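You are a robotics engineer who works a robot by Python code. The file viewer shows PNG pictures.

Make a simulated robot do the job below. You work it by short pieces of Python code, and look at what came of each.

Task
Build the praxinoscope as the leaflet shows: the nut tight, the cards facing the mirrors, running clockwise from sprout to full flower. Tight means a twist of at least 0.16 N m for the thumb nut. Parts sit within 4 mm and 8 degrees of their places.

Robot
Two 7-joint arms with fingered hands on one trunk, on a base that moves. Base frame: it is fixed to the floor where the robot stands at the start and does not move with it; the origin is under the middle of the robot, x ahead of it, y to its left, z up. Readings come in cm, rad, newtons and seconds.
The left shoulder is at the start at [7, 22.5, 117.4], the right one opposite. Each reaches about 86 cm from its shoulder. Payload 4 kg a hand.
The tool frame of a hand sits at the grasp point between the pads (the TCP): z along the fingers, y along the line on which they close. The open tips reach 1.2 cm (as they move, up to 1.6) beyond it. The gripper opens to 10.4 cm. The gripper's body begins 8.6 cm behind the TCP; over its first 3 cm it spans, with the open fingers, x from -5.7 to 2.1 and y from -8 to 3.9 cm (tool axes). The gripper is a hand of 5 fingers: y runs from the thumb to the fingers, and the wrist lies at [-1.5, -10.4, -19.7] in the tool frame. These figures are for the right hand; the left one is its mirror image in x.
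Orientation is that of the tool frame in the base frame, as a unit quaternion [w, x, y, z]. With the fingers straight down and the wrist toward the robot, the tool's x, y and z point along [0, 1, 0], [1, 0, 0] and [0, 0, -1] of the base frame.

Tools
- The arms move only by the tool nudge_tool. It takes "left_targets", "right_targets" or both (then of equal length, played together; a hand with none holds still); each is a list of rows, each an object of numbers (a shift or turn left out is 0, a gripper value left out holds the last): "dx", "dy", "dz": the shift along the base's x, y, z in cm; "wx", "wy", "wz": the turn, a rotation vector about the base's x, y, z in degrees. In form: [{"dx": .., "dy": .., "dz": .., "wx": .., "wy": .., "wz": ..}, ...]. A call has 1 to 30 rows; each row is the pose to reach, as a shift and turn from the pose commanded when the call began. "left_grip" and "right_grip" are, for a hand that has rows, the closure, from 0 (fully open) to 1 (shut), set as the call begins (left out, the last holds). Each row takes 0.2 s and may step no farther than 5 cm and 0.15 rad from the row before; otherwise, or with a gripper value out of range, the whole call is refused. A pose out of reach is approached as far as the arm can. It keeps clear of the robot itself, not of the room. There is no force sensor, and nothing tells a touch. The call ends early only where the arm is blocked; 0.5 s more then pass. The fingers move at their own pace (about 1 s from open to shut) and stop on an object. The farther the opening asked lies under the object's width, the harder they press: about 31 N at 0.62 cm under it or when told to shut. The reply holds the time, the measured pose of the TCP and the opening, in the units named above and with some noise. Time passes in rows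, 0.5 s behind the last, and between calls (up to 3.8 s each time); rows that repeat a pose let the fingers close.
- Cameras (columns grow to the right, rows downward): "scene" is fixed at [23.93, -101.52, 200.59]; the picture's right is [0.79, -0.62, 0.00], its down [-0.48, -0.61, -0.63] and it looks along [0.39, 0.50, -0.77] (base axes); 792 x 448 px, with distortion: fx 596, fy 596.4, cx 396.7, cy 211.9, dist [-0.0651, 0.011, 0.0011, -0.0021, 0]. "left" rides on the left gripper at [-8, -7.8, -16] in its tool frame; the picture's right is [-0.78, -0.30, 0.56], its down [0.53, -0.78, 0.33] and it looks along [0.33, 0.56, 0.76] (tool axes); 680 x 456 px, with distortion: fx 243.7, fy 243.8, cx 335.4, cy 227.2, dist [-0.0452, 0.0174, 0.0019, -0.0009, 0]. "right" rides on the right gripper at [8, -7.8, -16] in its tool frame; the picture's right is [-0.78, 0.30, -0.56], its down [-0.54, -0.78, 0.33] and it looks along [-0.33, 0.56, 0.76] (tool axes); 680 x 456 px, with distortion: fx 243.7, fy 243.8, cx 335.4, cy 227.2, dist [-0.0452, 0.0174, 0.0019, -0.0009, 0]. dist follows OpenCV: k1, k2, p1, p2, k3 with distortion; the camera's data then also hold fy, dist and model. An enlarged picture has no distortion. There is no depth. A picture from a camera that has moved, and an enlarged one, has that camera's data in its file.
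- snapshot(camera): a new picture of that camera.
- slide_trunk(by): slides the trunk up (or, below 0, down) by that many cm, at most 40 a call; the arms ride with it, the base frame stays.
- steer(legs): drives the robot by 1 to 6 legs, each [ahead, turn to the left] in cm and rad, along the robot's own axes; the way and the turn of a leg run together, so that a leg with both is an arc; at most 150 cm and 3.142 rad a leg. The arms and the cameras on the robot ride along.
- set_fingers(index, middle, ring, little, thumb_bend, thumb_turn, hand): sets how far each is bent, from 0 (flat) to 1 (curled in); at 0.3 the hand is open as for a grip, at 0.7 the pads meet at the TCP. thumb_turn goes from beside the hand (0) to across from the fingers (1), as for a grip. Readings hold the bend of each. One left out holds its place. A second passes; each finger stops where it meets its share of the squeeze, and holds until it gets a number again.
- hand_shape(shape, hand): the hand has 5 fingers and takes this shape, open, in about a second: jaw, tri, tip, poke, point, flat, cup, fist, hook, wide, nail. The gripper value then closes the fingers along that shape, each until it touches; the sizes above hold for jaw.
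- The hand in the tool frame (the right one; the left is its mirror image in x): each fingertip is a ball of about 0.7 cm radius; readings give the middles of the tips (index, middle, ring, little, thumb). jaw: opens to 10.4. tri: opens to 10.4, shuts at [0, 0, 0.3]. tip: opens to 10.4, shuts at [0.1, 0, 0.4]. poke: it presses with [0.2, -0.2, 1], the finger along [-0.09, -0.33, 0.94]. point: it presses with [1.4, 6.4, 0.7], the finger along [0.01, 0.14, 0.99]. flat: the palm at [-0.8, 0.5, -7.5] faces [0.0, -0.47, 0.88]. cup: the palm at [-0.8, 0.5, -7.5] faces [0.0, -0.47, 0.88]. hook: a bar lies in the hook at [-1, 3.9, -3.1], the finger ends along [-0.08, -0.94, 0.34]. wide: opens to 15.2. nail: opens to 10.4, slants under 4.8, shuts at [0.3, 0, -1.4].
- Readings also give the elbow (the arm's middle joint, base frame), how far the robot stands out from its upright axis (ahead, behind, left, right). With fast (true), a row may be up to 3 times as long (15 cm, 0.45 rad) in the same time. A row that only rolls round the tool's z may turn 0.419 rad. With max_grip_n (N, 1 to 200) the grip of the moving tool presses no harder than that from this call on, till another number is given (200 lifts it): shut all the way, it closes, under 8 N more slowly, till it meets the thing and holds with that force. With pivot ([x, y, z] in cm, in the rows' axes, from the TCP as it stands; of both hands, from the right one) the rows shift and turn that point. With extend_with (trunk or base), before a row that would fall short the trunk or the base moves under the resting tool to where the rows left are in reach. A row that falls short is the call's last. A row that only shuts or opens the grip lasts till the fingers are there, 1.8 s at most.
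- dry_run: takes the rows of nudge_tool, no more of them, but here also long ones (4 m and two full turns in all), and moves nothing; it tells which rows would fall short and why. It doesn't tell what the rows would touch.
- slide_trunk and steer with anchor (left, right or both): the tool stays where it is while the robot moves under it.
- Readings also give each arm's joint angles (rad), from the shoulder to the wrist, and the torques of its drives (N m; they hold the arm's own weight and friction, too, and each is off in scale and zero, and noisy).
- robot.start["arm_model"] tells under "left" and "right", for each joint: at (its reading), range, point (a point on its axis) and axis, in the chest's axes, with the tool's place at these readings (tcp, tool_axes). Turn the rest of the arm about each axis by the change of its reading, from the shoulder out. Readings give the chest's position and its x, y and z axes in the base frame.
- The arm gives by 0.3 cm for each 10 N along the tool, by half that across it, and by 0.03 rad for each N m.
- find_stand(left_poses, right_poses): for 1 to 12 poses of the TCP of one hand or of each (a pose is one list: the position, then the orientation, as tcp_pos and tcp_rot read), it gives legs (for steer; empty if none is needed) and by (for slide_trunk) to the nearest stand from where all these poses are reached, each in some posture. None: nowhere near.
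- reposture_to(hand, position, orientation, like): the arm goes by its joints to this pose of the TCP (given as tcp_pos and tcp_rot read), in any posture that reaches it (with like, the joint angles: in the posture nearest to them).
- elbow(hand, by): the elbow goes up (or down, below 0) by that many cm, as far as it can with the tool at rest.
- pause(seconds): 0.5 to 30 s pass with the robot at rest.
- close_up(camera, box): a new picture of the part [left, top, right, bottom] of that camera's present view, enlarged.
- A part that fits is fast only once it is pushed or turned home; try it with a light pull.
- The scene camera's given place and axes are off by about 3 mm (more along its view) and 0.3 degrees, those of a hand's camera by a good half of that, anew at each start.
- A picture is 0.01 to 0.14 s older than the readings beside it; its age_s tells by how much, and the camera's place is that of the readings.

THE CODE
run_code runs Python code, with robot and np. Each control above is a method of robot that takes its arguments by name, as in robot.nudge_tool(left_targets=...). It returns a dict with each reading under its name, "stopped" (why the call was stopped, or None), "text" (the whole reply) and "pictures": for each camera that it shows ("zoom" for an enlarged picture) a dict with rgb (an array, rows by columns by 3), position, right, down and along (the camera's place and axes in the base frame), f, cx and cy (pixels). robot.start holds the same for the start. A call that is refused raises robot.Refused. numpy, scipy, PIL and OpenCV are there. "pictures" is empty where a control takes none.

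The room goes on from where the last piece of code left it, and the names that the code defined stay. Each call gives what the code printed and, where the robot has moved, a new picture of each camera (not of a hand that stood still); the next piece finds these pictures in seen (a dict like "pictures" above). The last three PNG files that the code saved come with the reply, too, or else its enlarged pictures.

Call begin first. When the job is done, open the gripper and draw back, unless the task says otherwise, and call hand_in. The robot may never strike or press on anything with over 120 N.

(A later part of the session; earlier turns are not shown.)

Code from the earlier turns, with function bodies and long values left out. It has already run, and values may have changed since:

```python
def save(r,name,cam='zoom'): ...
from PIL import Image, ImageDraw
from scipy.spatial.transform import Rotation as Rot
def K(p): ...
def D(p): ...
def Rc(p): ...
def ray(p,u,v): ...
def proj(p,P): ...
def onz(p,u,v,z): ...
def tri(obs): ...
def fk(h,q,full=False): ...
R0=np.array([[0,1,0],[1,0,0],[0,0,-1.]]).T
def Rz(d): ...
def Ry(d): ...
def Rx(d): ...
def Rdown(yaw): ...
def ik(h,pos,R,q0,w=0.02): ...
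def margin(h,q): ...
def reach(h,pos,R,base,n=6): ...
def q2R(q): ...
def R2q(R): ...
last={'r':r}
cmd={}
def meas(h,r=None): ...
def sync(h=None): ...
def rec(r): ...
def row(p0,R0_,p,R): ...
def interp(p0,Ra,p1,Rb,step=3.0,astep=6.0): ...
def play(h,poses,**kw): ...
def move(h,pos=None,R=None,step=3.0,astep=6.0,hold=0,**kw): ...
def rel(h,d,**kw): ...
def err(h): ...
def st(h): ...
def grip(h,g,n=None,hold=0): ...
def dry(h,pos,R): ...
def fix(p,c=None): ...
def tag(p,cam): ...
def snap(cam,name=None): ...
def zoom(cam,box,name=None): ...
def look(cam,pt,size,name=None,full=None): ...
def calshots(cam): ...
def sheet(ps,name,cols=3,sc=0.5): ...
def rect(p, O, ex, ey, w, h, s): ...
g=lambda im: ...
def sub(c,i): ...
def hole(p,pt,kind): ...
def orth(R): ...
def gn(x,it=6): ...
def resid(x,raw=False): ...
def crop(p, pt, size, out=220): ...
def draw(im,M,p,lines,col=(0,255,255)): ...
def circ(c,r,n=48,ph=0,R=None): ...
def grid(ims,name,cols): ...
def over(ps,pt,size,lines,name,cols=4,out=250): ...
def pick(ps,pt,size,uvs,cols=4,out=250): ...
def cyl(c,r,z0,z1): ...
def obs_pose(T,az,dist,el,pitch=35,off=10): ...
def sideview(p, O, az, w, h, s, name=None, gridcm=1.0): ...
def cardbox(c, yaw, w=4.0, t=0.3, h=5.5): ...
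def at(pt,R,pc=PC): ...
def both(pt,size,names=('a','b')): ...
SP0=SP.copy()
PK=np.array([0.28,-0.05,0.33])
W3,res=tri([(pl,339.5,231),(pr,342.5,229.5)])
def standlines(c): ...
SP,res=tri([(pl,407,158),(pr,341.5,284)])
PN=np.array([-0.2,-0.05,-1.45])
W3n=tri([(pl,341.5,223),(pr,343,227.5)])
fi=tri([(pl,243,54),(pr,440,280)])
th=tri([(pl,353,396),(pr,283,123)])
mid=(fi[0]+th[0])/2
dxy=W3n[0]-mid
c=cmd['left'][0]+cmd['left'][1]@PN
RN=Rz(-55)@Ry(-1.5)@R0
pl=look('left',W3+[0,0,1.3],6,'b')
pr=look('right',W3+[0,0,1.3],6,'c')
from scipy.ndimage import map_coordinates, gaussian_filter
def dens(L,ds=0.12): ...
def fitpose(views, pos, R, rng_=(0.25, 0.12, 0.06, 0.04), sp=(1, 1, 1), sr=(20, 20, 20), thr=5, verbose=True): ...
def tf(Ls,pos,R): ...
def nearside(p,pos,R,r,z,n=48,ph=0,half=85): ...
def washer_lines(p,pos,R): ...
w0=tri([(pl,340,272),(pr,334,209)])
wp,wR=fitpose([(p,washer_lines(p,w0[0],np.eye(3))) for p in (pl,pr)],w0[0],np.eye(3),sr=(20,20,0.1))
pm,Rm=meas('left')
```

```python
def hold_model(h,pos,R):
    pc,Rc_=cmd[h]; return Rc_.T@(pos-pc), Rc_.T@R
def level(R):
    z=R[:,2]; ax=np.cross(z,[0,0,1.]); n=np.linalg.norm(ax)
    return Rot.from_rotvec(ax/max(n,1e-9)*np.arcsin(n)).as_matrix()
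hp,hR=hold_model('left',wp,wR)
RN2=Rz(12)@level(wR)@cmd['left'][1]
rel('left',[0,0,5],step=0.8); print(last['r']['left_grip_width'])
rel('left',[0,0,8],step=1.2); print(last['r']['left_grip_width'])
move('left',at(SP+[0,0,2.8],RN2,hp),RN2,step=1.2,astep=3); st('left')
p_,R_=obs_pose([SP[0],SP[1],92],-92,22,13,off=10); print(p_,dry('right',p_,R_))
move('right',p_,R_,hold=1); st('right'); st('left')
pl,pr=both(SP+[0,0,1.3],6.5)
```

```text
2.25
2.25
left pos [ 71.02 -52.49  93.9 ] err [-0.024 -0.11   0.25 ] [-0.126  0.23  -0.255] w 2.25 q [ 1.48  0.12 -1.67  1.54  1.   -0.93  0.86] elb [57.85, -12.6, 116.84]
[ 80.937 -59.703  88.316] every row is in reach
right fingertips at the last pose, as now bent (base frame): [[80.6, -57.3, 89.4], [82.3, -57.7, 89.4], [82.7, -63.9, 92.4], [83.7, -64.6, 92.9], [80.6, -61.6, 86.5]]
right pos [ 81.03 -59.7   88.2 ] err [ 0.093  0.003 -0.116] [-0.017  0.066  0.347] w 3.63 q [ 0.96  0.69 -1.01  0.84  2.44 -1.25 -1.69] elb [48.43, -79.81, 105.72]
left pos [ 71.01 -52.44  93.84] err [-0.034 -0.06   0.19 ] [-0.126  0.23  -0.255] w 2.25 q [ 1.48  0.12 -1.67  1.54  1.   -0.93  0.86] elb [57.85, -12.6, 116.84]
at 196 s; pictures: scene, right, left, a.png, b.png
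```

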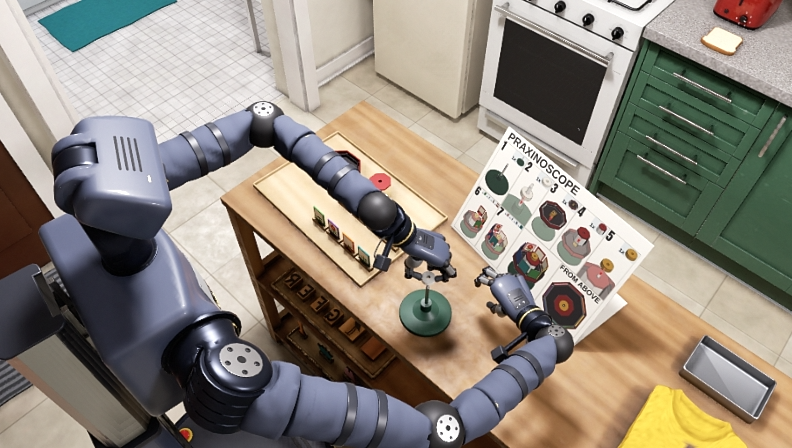

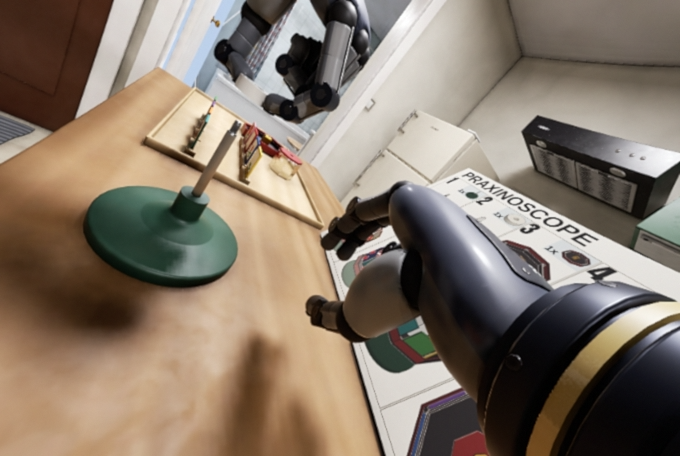

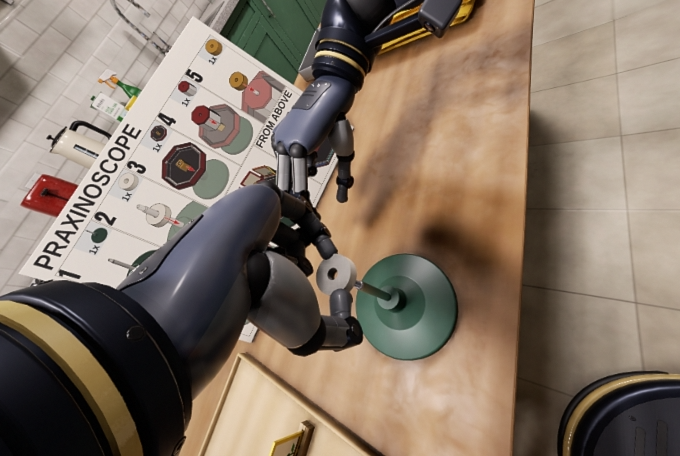

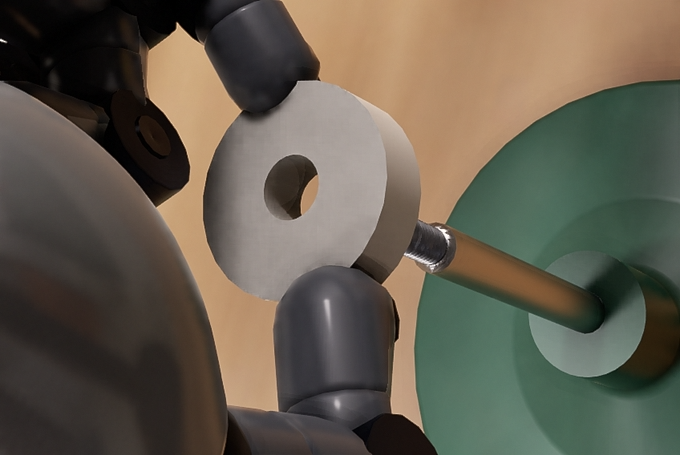

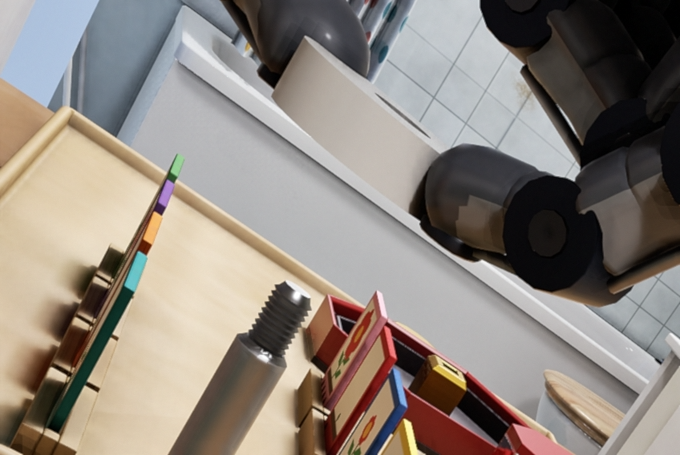

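```python
def sil(p,pos,R,r,z0,z1):
    v=R.T@(p['position']-pos); a0=np.arctan2(v[1],v[0]); da=np.arccos(r/np.hypot(v[0],v[1]))
    return [np.array([[r*np.cos(a0+s*da),r*np.sin(a0+s*da),z] for z in (z0,z1)]) for s in (1,-1)]
I3=np.eye(3)
def stand_lines(p,pos,R=I3,zmin=-7.2,collar=True):
    L=sil(p,pos,R,0.4,-1.2,zmin)+sil(p,pos,R,0.28,-0.2,-0.9)
    if collar: L.append(circ([0,0,-7.45],1.15))
    return L
def washer_lines(p,pos,R): return [circ([0,0,0],1.49),circ([0,0,0],0.45),nearside(p,pos,R,1.49,-0.9,half=70)]+sil(p,pos,R,1.49,-0.1,-0.8)
def pred(h,hp,hR): pc,Rc_=cmd[h]; return pc+Rc_@hp, Rc_@hR
def show(ps,pt,size,models,name,out=500):
    grid([draw(*crop(p,pt,size,out),p,sum([tf(f(p,a,b),a,b) for f,a,b in models],[])) for p in ps],name,len(ps))
def fitm(ps,f,pos,R,**kw): return fitpose([(p,f(p,pos,R)) for p in ps],pos,R,**kw)
sp_,_=fitm((pl,pr),stand_lines,SP,I3,sr=(.01,.01,.01))
wp,wR=fitm((pl,pr),washer_lines,*pred('left',hp,hR),sr=(20,20,0.1),rng_=(0.3,0.2,0.12,0.06,0.04))
print(wp-sp_)
show((pl,pr),SP+[0,0,1],7,[(stand_lines,sp_,I3),(washer_lines,wp,wR)],'a')
```

```text
fit [ 70.506 -52.096  92.535] tilt [-0.    -0.001] yaw 0.0 n [111, 30] med 0.004 in 0.98
fit [ 70.324 -52.077  95.567] tilt [1.422 1.843] yaw 12.0 n [101, 78] med 0.006 in 0.96
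[-0.181  0.019  3.032]
at 196 s; pictures: a.png
```

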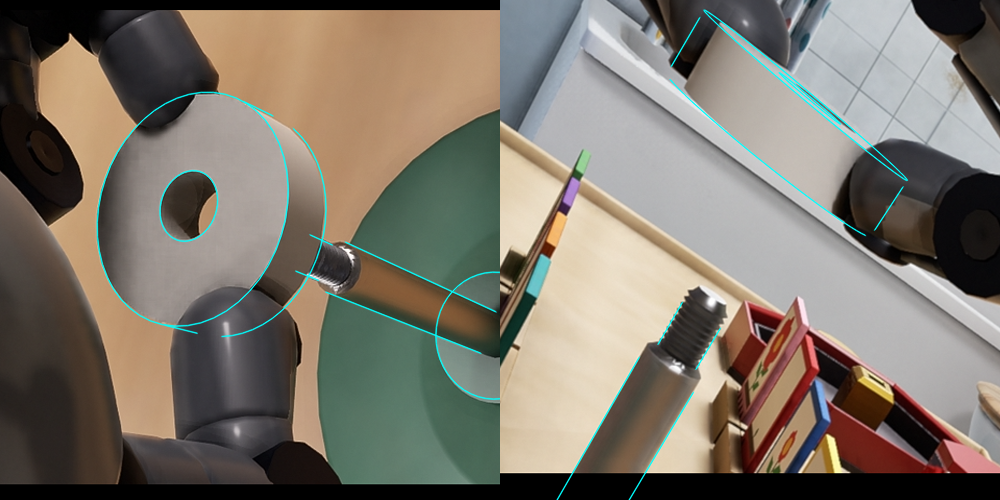

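```python
def stand_lines(p,pos,R=I3,zmin=-7.2,collar=True,top=True):
    L=sil(p,pos,R,0.4,-1.2,zmin)+sil(p,pos,R,0.29,-0.2,-0.9)
    if collar: L.append(circ([0,0,-7.45],1.15))
    if top: L+=[circ([0,0,0],0.2,16),nearside(p,pos,R,0.4,-1.08,16)]
    return L
def shifted(p,d):
    q=dict(p); q['position']=p['position']-d; return q
def register(p,f,pos,R=I3,**kw):
    a,_=fitpose([(p,f(p,pos,R))],pos,R,sp=(.1,.1,.1),sr=(.01,.01,.01),verbose=False,**kw); d=a-pos
    print('reg',p['cam'],d); return shifted(p,d)
SP=np.array([70.56,-51.98,92.45])
ql,qr=[register(p,stand_lines,SP,rng_=(0.3,0.2,0.1,0.05,0.04)) for p in (pl,pr)]
wp,wR=fitm((ql,qr),washer_lines,wp+[0.2,0.1,-0.1],wR,sr=(20,20,0.1),rng_=(0.3,0.2,0.12,0.06,0.04))
print(wp-SP)
show((ql,qr),SP+[0,0,1],7,[(stand_lines,SP,I3),(washer_lines,wp,wR)],'a')
def azof(p,pt): v=p['position']-pt; return np.degrees(np.arctan2(v[1],v[0]))
def sv(ps,pt,w,h,s,name):
    grid([sideview(p,pt,azof(p,pt),w,h,s,None,0.5) for p in ps],name,len(ps)); print([round(azof(p,pt)) for p in ps])
sv((ql,qr),SP+[0,0,1.5],6,8,80,'b')
```

```text
reg left [-0.096 -0.117 -0.109]
reg right [-0.055  0.076  0.113]
fit [ 70.576 -51.967  95.465] tilt [0.377 0.66 ] yaw 12.0 n [130, 104] med 0.003 in 0.98
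[0.016 0.013 3.015]
[-180, -91]
at 196 s; pictures: a.png, b.png
```

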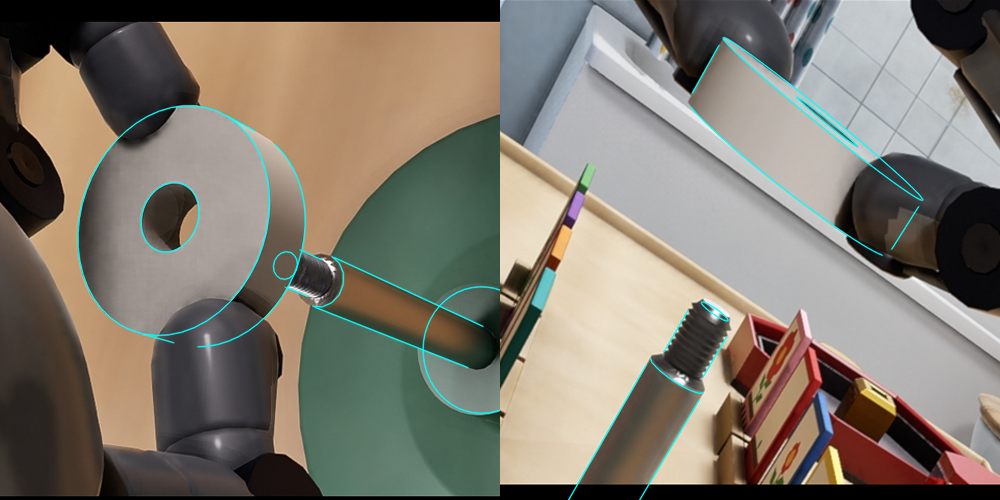

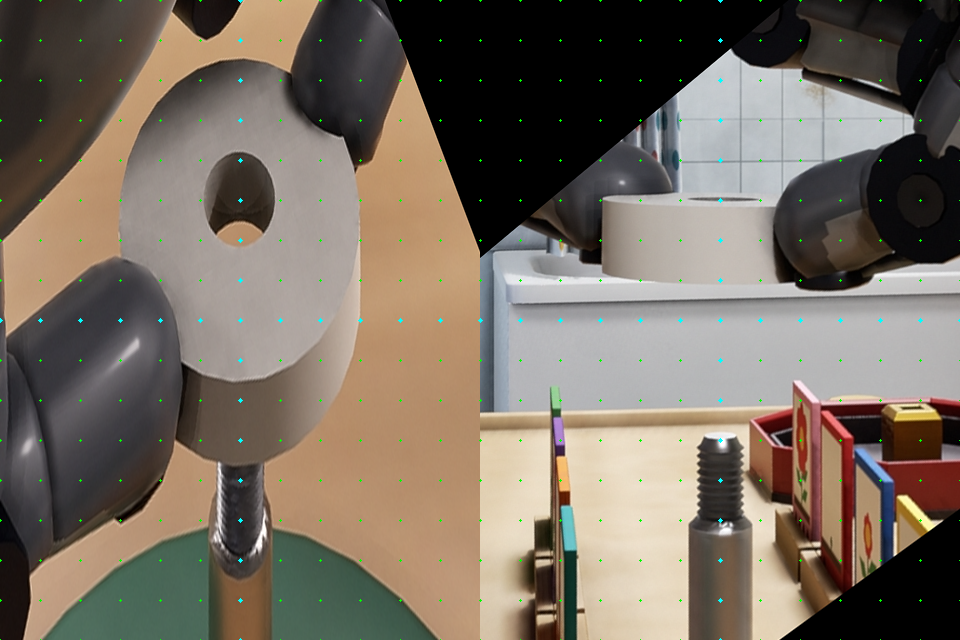

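```python
hp,hR=hold_model('left',wp,wR)
move('left',at(SP+[0,0,1.3],RN2,hp),RN2,step=0.5,hold=1); st('left'); print(last['r']['left_joint torques'])
pl,pr=both(SP+[0,0,0],6.5,None)
ql,qr=[register(p,stand_lines,SP,rng_=(0.3,0.2,0.1,0.05,0.04)) for p in (pl,pr)]
wp,wR=fitm((ql,qr),washer_lines,*pred('left',hp,hR),sr=(20,20,0.1),rng_=(0.3,0.2,0.12,0.06,0.04)); print(wp-SP)
sv((ql,qr),SP+[0,0,0.5],6,6,80,'a')
if np.linalg.norm((wp-SP)[:2])<0.12:
    hp,hR=hold_model('left',wp,wR)
    for z in [0.3,-0.4,-1.1]:
        move('left',at(SP+[0,0,z],RN2,hp),RN2,step=0.35,hold=1); st('left'); print(last['r']['left_joint torques'])
    pl,pr=both(SP+[0,0,-1],6.5,None); sv((pl,pr),SP+[0,0,-1],6,6,80,'b')
```

```text
left pos [ 71.08 -52.3   92.16] err [0.052 0.093 0.225] [-0.126  0.23  -0.255] w 2.25 q [ 1.44  0.12 -1.69  1.53  0.97 -0.91  0.87] elb [57.44, -13.13, 115.78]
[16.2, -0.31, 7.86, 0.78, -0.63, 0.74, -0.1]
reg left [-0.05   0.114 -0.101]
reg right [-0.063  0.093  0.111]
fit [ 70.53  -52.022  93.853] tilt [0.759 0.464] yaw 12.0 n [127, 114] med 0.004 in 0.98
[-0.03  -0.042  1.403]
[-179, -91]
left pos [ 70.93 -52.4   91.06] err [-0.128 -0.048  0.229] [-0.126  0.23  -0.255] w 2.25 q [ 1.42  0.11 -1.7   1.52  0.94 -0.9   0.87] elb [57.45, -13.1, 115.04]
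[16.75, -1.7, 7.67, 0.61, -0.65, 0.69, -0.16]
left pos [ 71.17 -52.29  90.29] err [0.112 0.062 0.159] [-0.023  0.28  -0.105] w 2.23 q [ 1.41  0.1  -1.71  1.51  0.93 -0.88  0.88] elb [57.38, -13.27, 115.05]
[16.38, -2.34, 7.97, 0.35, -0.63, 0.88, -0.05]
left pos [ 71.   -52.42  89.64] err [-0.058 -0.068  0.209] [-0.08   0.125 -0.252] w 2.23 q [ 1.4   0.1  -1.72  1.5   0.92 -0.87  0.88] elb [57.73, -13.11, 114.48]
[16.75, -2.34, 8.0, 0.71, -0.6, 0.72, 0.06]
[-180, -91]
at 201 s; pictures: scene, left, a.png, b.png
```

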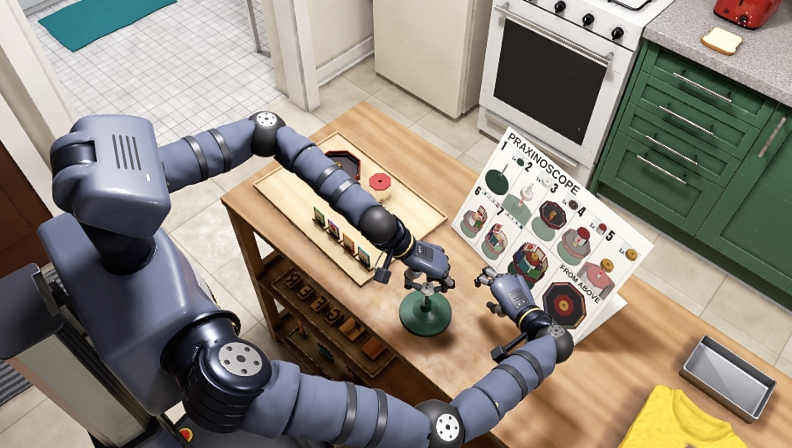

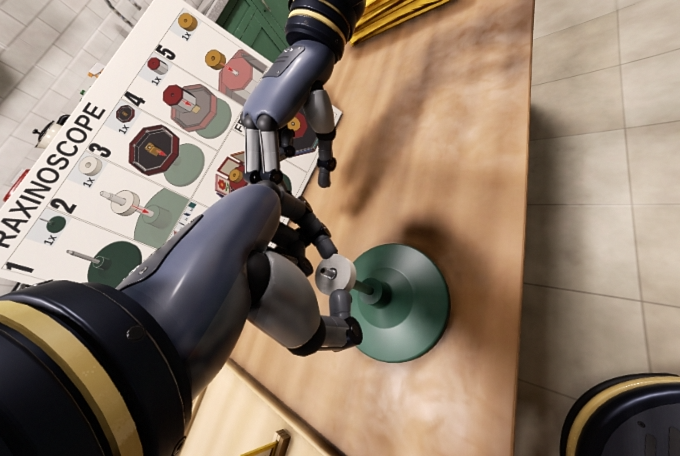

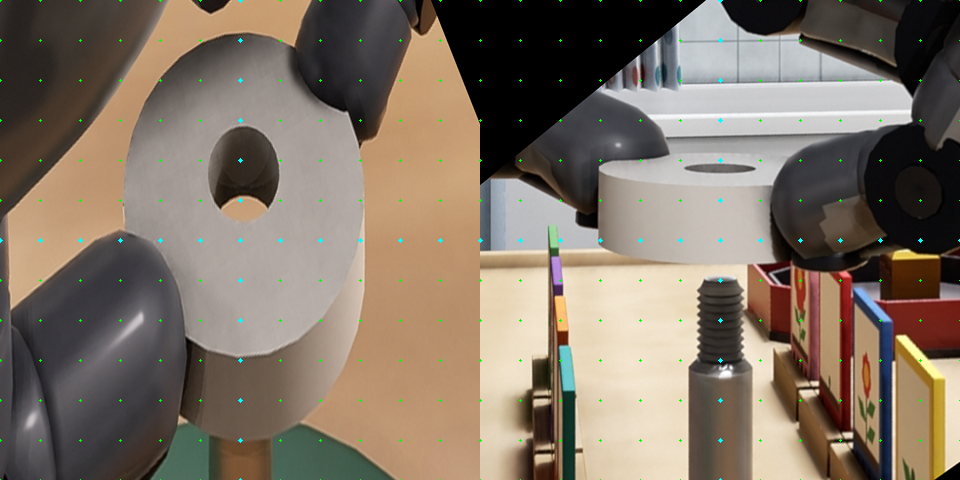

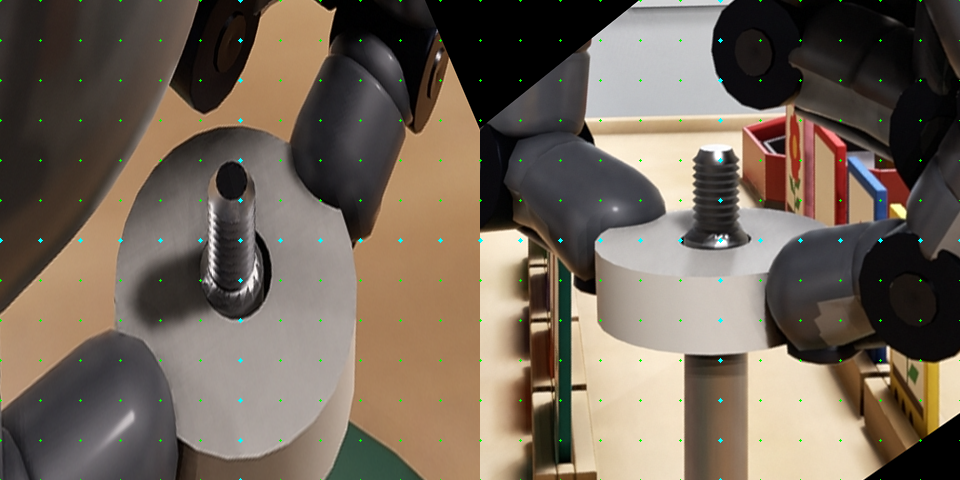

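```python
move('left',at(SP+[0,0,-1.8],RN2,hp),RN2,step=0.35,hold=1); st('left'); print(last['r']['left_joint torques'])
grip('left',0.6); st('left')
rel('left',[0,0,8],step=1.5)
pl,pr=both(SP+[0,0,-5],12,None); sv((pr,),SP+[0,0,-5],14,14,50,'a'); look('left',SP+[0,0,-6],6,'b')
```

```text
left pos [ 71.09 -52.31  88.98] err [0.032 0.042 0.249] [-0.024  0.277 -0.21 ] w 2.23 q [ 1.39  0.1  -1.72  1.49  0.91 -0.86  0.88] elb [57.64, -13.86, 114.14]
[16.52, -1.53, 7.9, 0.8, -0.68, 0.71, -0.04]
left pos [ 71.11 -52.33  88.95] err [0.052 0.022 0.219] [-0.024  0.277 -0.21 ] w 4.17 q [ 1.39  0.1  -1.72  1.49  0.91 -0.86  0.88] elb [57.64, -13.86, 114.14]
[-91]
at 205 s; pictures: scene, left, a.png, b.png
```

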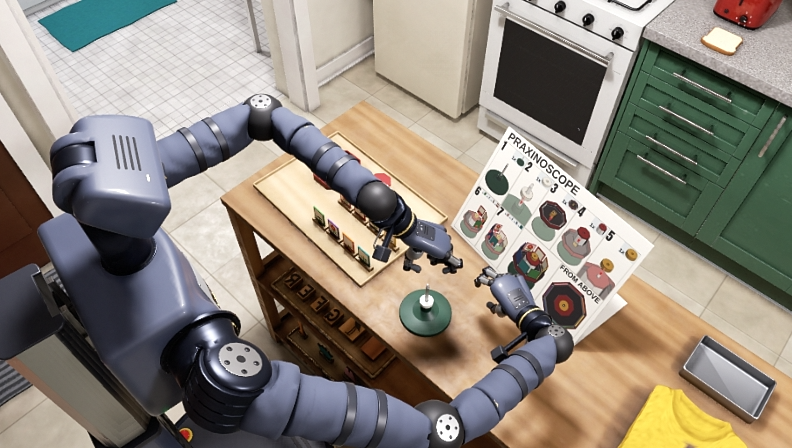

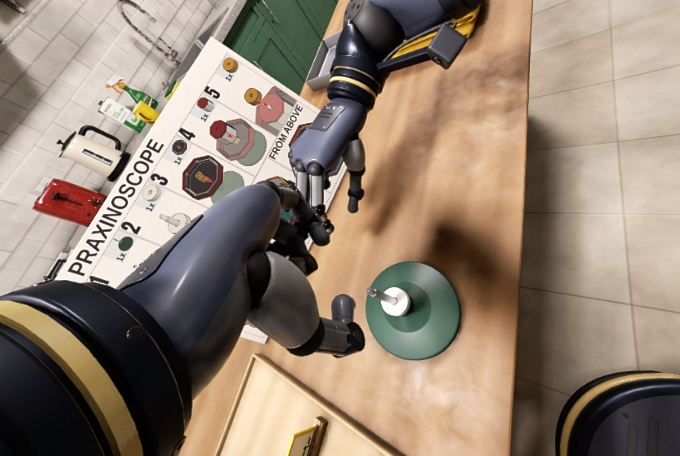

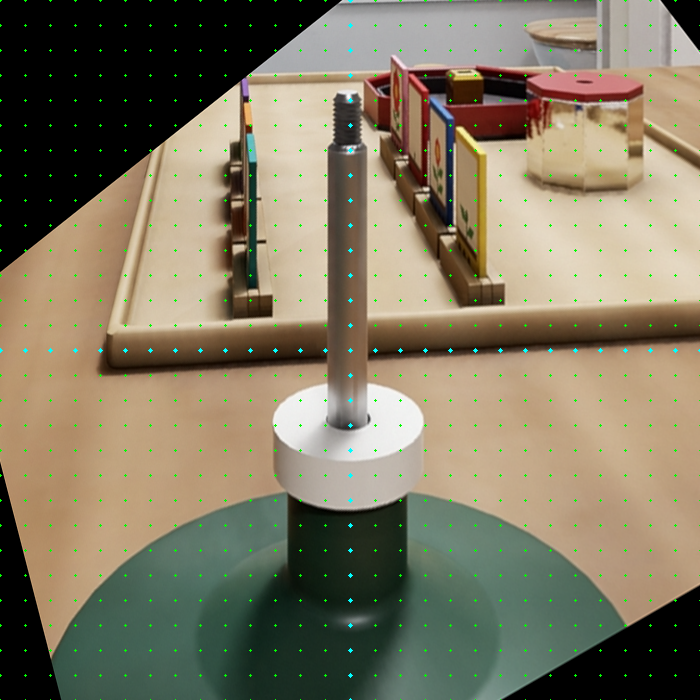

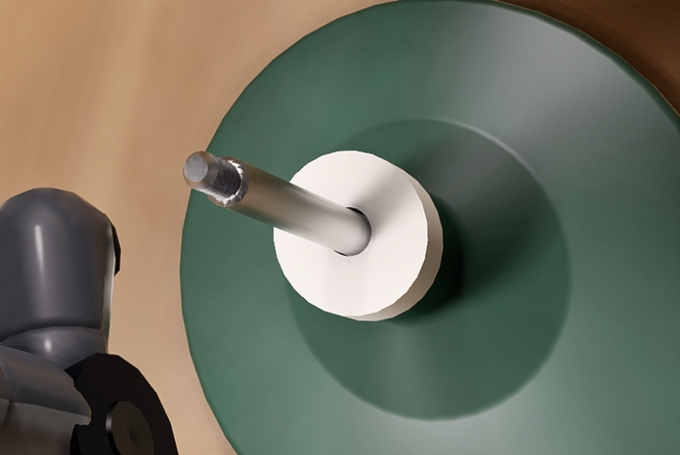

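```python
move('left',[72,-30,102],Rdown(-30))
rel('right',[0,-4,8]); rec(robot.hand_shape(shape='poke',hand='right'))
RP=Rdown(20); u=np.array([0.15,0.99,0])
b0=np.array([SP[0],SP[1],81.1])-u*7.4
move('right',at(b0+[0,-1,16],RP,PK),RP); move('right',at(b0+[0,0,2],RP,PK),RP,step=2); move('right',at(b0,RP,PK),RP,step=0.7,hold=1); st('right'); print(last['r']['right_joint torques'],last['r']['right_fingertips'][0])
for k in range(5):
    rel('right',u*0.45,hold=1); print(err('right')[0],last['r']['right_joint torques'])
pr=look('right',b0+u*3,8,'a')
pl=look('left',SP-[0,0,5],14)
def stand2(p,pos,R=I3): return sil(p,pos,R,0.4,-1.2,-6.2)+[circ([0,0,0],0.2,16),circ([0,0,-6.52],1.49)]
over([pl],SP-[0,0,5],14,tf(stand2(pl,SP),SP,I3)+tf(stand2(pl,SP),SP+u*1.25,I3),'b',1,600)
```

```text
right pos [ 69.63 -59.55  81.41] err [ 0.037  0.002 -0.02 ] [ 0.254 -0.038  0.204] w 0.0 q [ 1.02  1.04 -1.52  1.92  0.65 -0.78  0.88] elb [41.87, -88.15, 110.72]
[9.45, 7.29, 8.43, 2.45, -0.46, 0.55, 0.12] [0.19, 0.13, 0.38]
[ 0.05   0.087 -0.03 ] [9.28, 6.0, 8.42, 2.37, -0.45, 0.47, 0.11]
[ 0.182 -0.049 -0.13 ] [9.44, 6.0, 8.64, 2.5, -0.26, 0.77, 0.13]
[ 0.065 -0.354 -0.1  ] [9.52, 1.43, 9.04, 4.09, -0.07, 1.55, 0.3]
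[ 0.087 -0.46  -0.16 ] [10.33, -0.04, 9.23, 4.27, 0.08, 1.93, 0.27]
[ 0.15  -0.445 -0.14 ] [10.37, 0.06, 8.96, 4.24, 0.1, 1.81, 0.34]
at 219 s; pictures: scene, right, left, a.png, b.png
```

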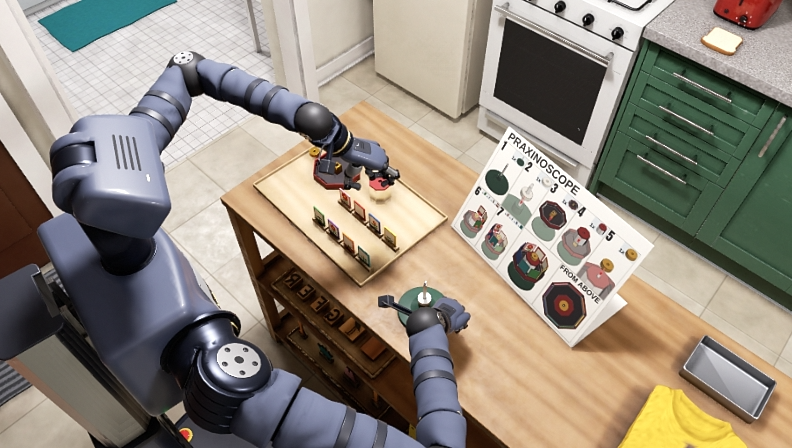

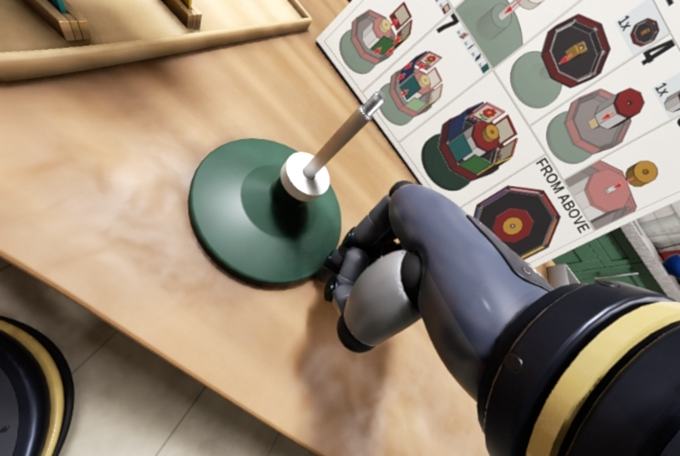

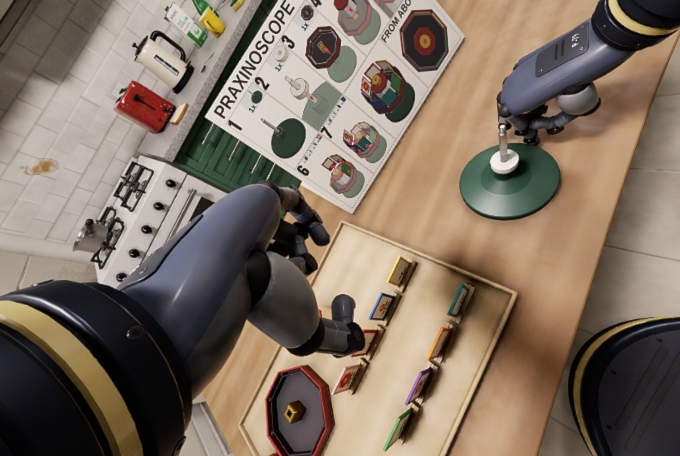

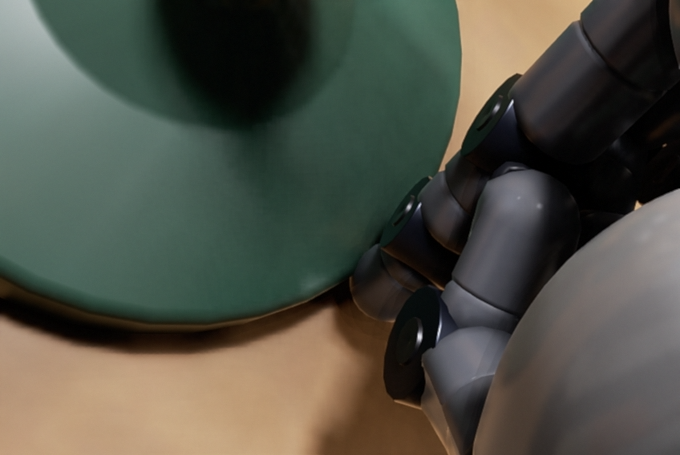

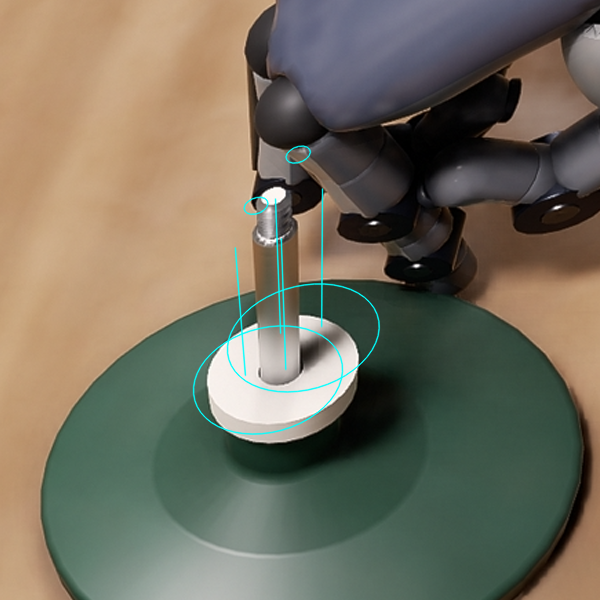

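```python
rel('right',u*0.45,hold=1); rel('right',-u*2.5,step=1); rel('right',[0,-2,14],step=3)
SP=SP+u*1.3
OBS_R=obs_pose([SP[0],SP[1],92],-92,22,15,off=10)
move('right',OBS_R[0]+[0,-3,6],OBS_R[1]); move('right',*OBS_R,hold=1); st('right')
pl,pr=both(SP-[0,0,3],10,None)
SP,_=fitm((pl,pr),stand2,SP,I3,sr=(.01,.01,.01),rng_=(0.4,0.25,0.12,0.06,0.04)); print(np.linalg.norm(SP-SP0))
show((pl,pr),SP-[0,0,3],10,[(stand2,SP,I3)],'a',400)
rec(robot.hand_shape(shape='tri',hand='left'))
DR=np.array([79.2,-3.9,83.6]); DV=[];NV=[]
for p_,R_ in [([74,0,98],Rdown(-20)),([82,6,97],Rdown(-50)),([76,3,97],Rdown(25))]:
    print(dry('left',p_,R_)[:60])
    move('left',p_,R_,hold=1); f=snap('left'); DV.append(look('left',DR-[0,0,1],13,full=f)); NV.append(look('left',[78,5.6,81.8],5,full=f))
sheet(DV,'b',3,0.6); sheet(NV,'c',3,0.6)
```

```text
right pos [ 81.11 -58.58  88.85] err [ 0.035 -0.213 -0.211] [-0.002  0.209  0.273] w 0.0 q [ 0.97  0.69 -1.04  0.86  2.46 -1.21 -1.68] elb [48.1, -79.98, 106.15]
fit [ 70.649 -50.537  92.141] tilt [ 0.001 -0.   ] yaw 0.0 n [114, 142] med 0.009 in 0.84
4.281865865504652
every row is in reach
left fingertips at the last pose, as n
every row is in reach
left fingertips at the last pose, as n
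every row is in reach
left fingertips at the last pose, as n
at 235 s; pictures: scene, right, left, a.png, b.png, c.png
```

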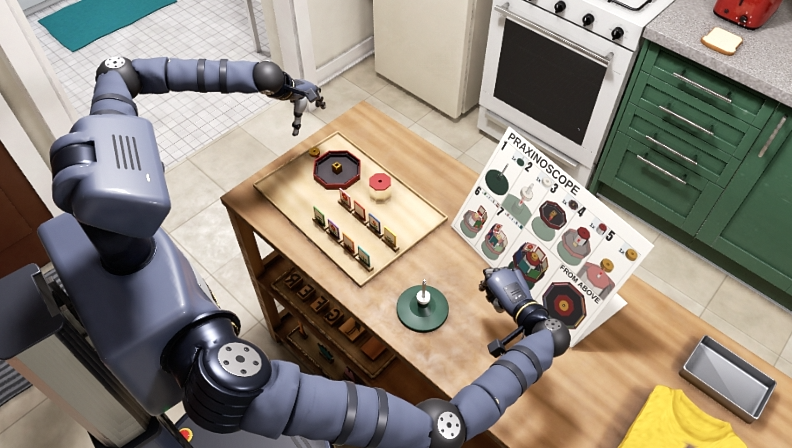

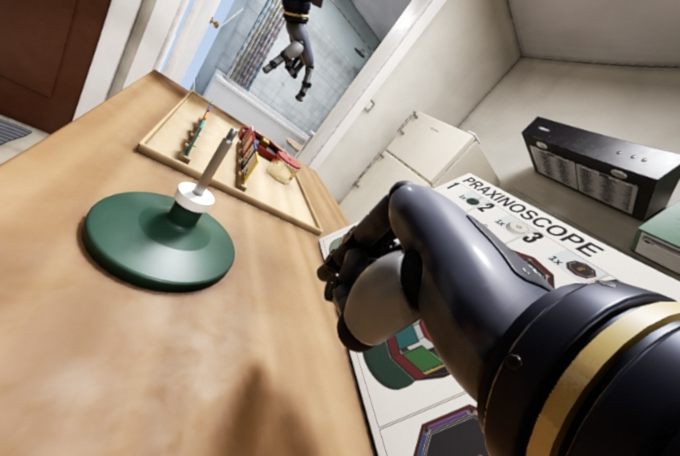

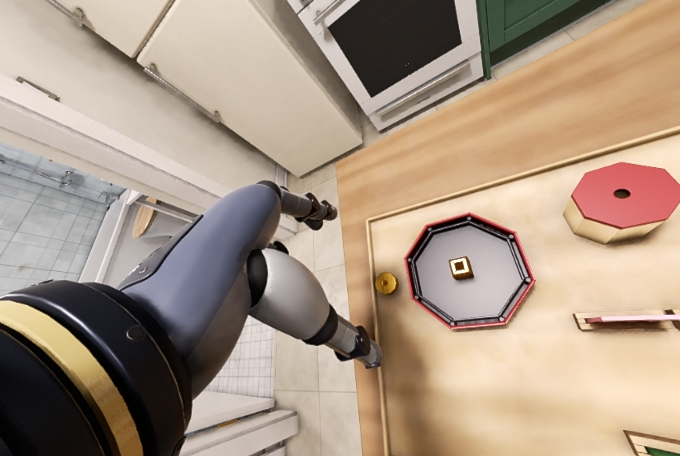

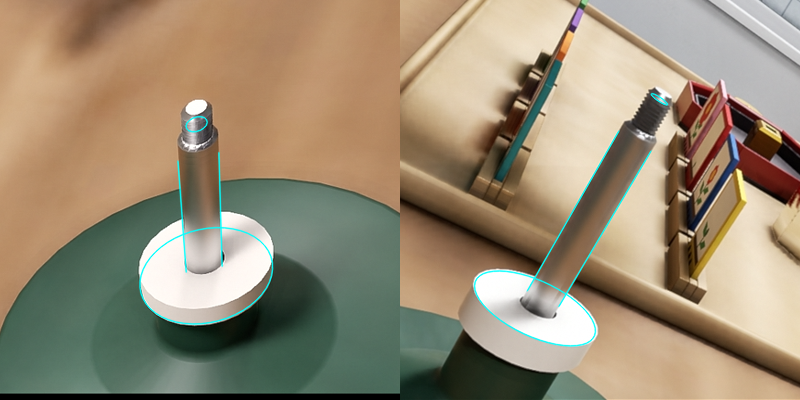

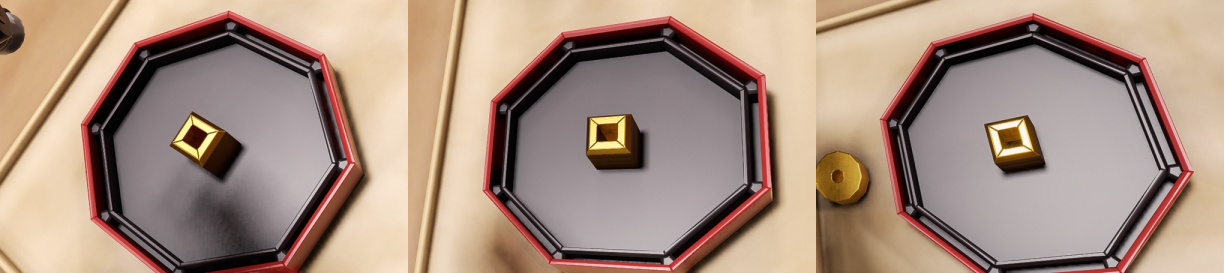

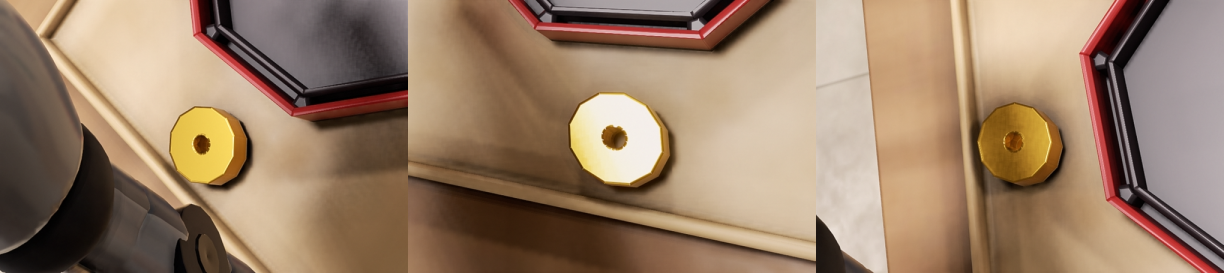

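```python
SP=np.array([70.62,-50.8,92.45])
for i,n in enumerate('abc'): Image.fromarray(np.asarray(DV[i]['rgb'])).save(n+'.png')
```

```text
at 235 s; pictures: a.png, b.png, c.png
```

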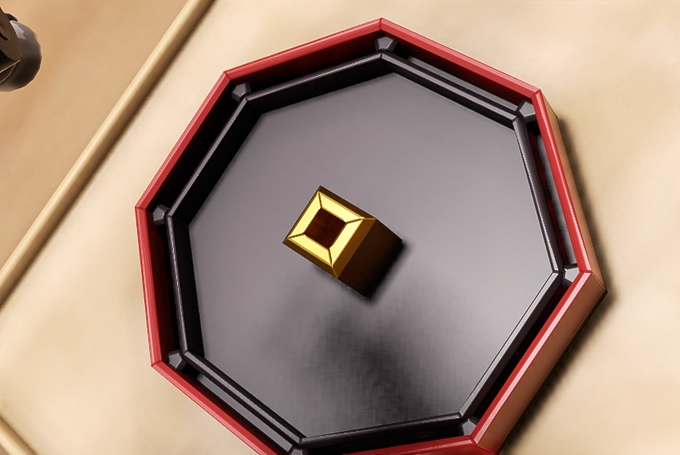

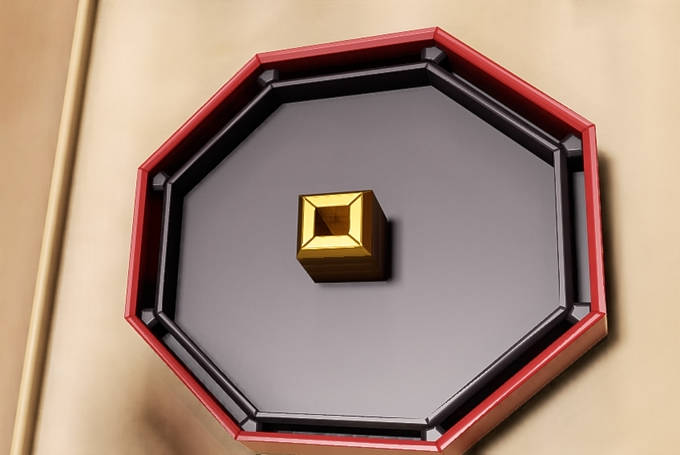

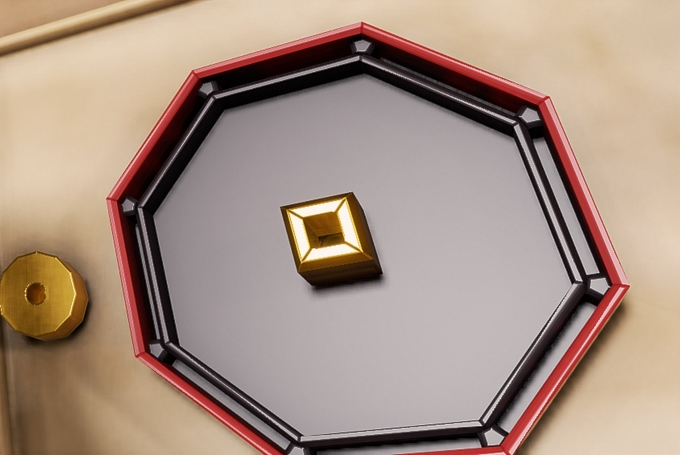

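```python
ds=look('scene',DR-[0,0,1],14,'b'); dr=look('right',DR-[0,0,1],10)
hub,res=tri([(DV[0],322.5,228),(DV[1],332,220.5),(DV[2],324,229)]); print(hub,res)
sideview(dr,[hub[0],hub[1],82.5],azof(dr,hub),14,7,70,'c',0.5); print(azof(dr,hub),dr['position'])
grid([rect(p,[hub[0]+7,hub[1]+7,82.7],[0,-1,0],[-1,0,0],14,14,36) for p in DV+[ds]],'a',2)
```

```text
[78.942 -3.717 83.703] [0.062, 0.047, 0.061]
-97.11438950344136 [ 70.429 -71.918  97.631]
at 235 s; pictures: b.png, c.png, a.png
```

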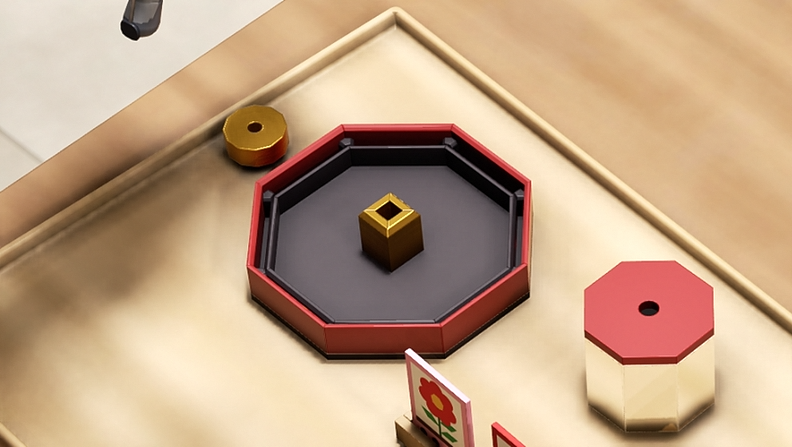

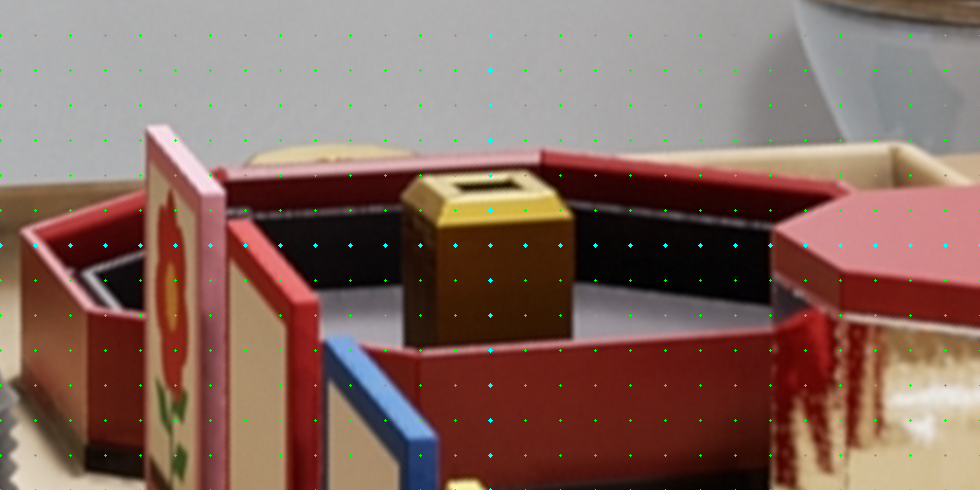

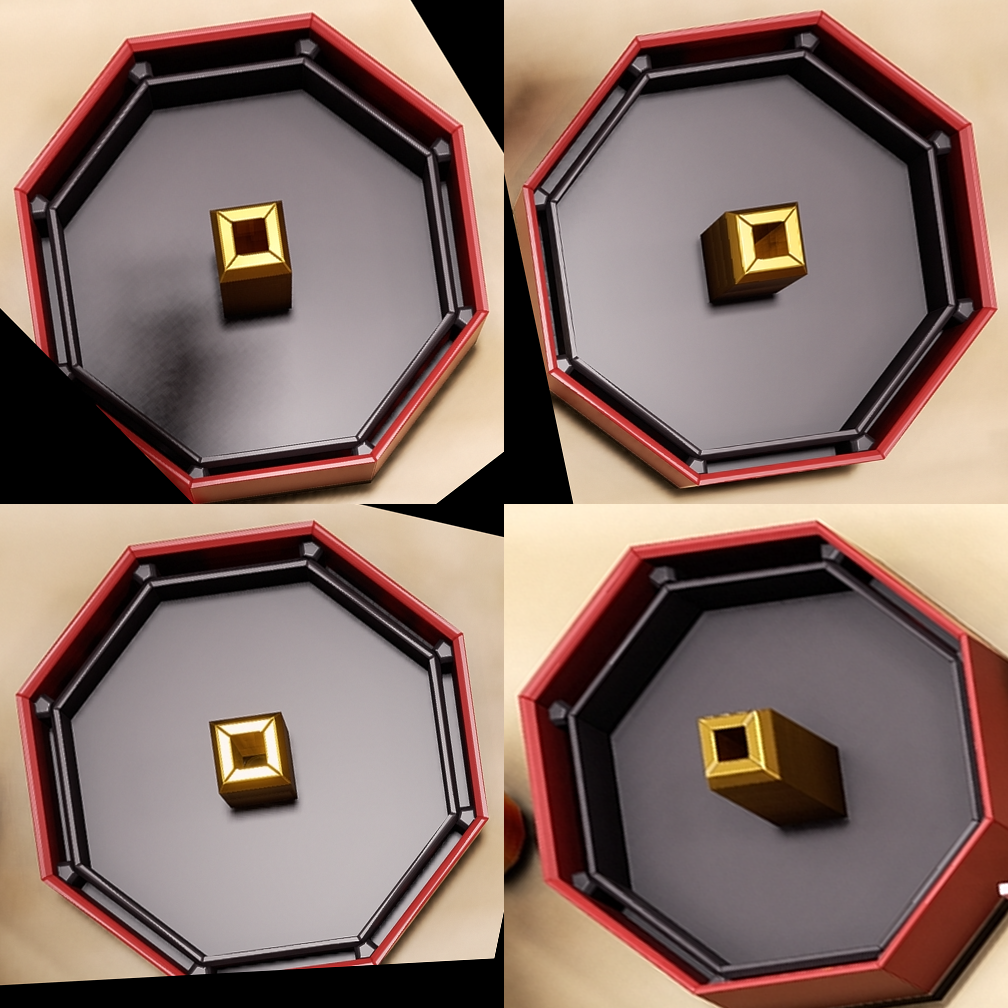

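```python
def octa(ap,z): return circ([0,0,z],ap/np.cos(np.pi/8),8,22.5)
def sq(a,z): return circ([0,0,z],a*np.sqrt(2),4,45)
def faces_seen(p,pos,R,ap,n=8,m=0.15):
    v=R.T@(p['position']-pos); out=[]
    for k in range(n):
        a=2*np.pi*k/n; nn=np.array([np.cos(a),np.sin(a),0]); w=v-nn*ap
        if w@nn/np.linalg.norm(w)>m: out.append(k)
    return out
def edge(k,ap,z,n=8,frac=0.92):
    a=2*np.pi*k/n; nn=np.array([np.cos(a),np.sin(a),0]); t=np.array([-np.sin(a),np.cos(a),0])*ap*np.tan(np.pi/n)*frac
    return np.array([nn*ap-t+[0,0,z],nn*ap+t+[0,0,z]])
def drum_lines(p,pos,R,hubtop=True):
    v=R.T@(p['position']-pos); L=[]; fs=faces_seen(p,pos,R,6.25); f0=faces_seen(p,pos,R,6.25,m=0)
    if v[2]>0.5:
        L+=[edge(k,6.23,-0.02) for k in range(8) if k not in f0]
        if hubtop: L.append(sq(0.45,0.9))
    L+=[edge(k,6.25,-2.0) for k in fs]+[edge(k,6.25,-1.7) for k in fs]
    if v[2]>0.5: L+=[edge(k,5.97,-0.02) for k in f0]
    else: L+=[edge(k,6.25,-0.03) for k in fs]
    return L
dp,dR=np.array([78.96,-3.72,82.7]),Rz(8)
for p in DV+[ds]: fitm([p],drum_lines,dp,dR,sp=(.3,.3,.02),sr=(.01,.01,10))
dp,dR=fitm(DV+[ds],drum_lines,dp,dR,sp=(.3,.3,.3),sr=(.01,.01,10))
show((DV[1],ds),dp,15,[(drum_lines,dp,dR)],'a',600)
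yd=np.degrees(np.arctan2(dR[1,0],dR[0,0])); RD=Rdown(yd); PT=np.array([0,-0.05,0.33])
move('left',at(dp+[0,0,10],RD,PT),RD,left_grip=0.62,max_grip_n=15); move('left',at(dp+[0,0,1.2],RD,PT),RD,step=2,hold=1); st('left'); print(last['r']['left_fingertips'])
pl=look('left',dp,9,'b'); look('scene',dp,9,'c')
```

```text
fit [78.927 -3.706 82.7  ] tilt [0.001 0.001] yaw 7.8 n [289] med 0.008 in 0.73
fit [79.03  -3.79  82.646] tilt [ 0.001 -0.001] yaw 8.0 n [300] med 0.012 in 0.68
fit [78.934 -3.724 82.694] tilt [-0.  0.] yaw 7.9 n [229] med 0.012 in 0.57
fit [78.83  -3.856 82.711] tilt [0.001 0.002] yaw 8.1 n [367] med 0.017 in 0.62
fit [78.969 -3.766 82.659] tilt [-0.003 -0.003] yaw 7.0 n [252, 169, 226, 267] med 0.027 in 0.48
left pos [79.16 -3.73 84.33] err [0.141 0.029 0.141] [ 0.066  0.248 -0.2  ] w 4.02 q [ 1.39  0.98 -1.82  1.58  0.84 -0.77  1.1 ] elb [44.07, 11.35, 116.38]
[[-0.79, 2.73, 0.37], [0.94, 2.61, 0.38], [2.45, -0.7, -5.42], [3.68, -0.78, -6.07], [0.05, -2.81, 0.26]]
at 238 s; pictures: scene, left, a.png, b.png, c.png
```

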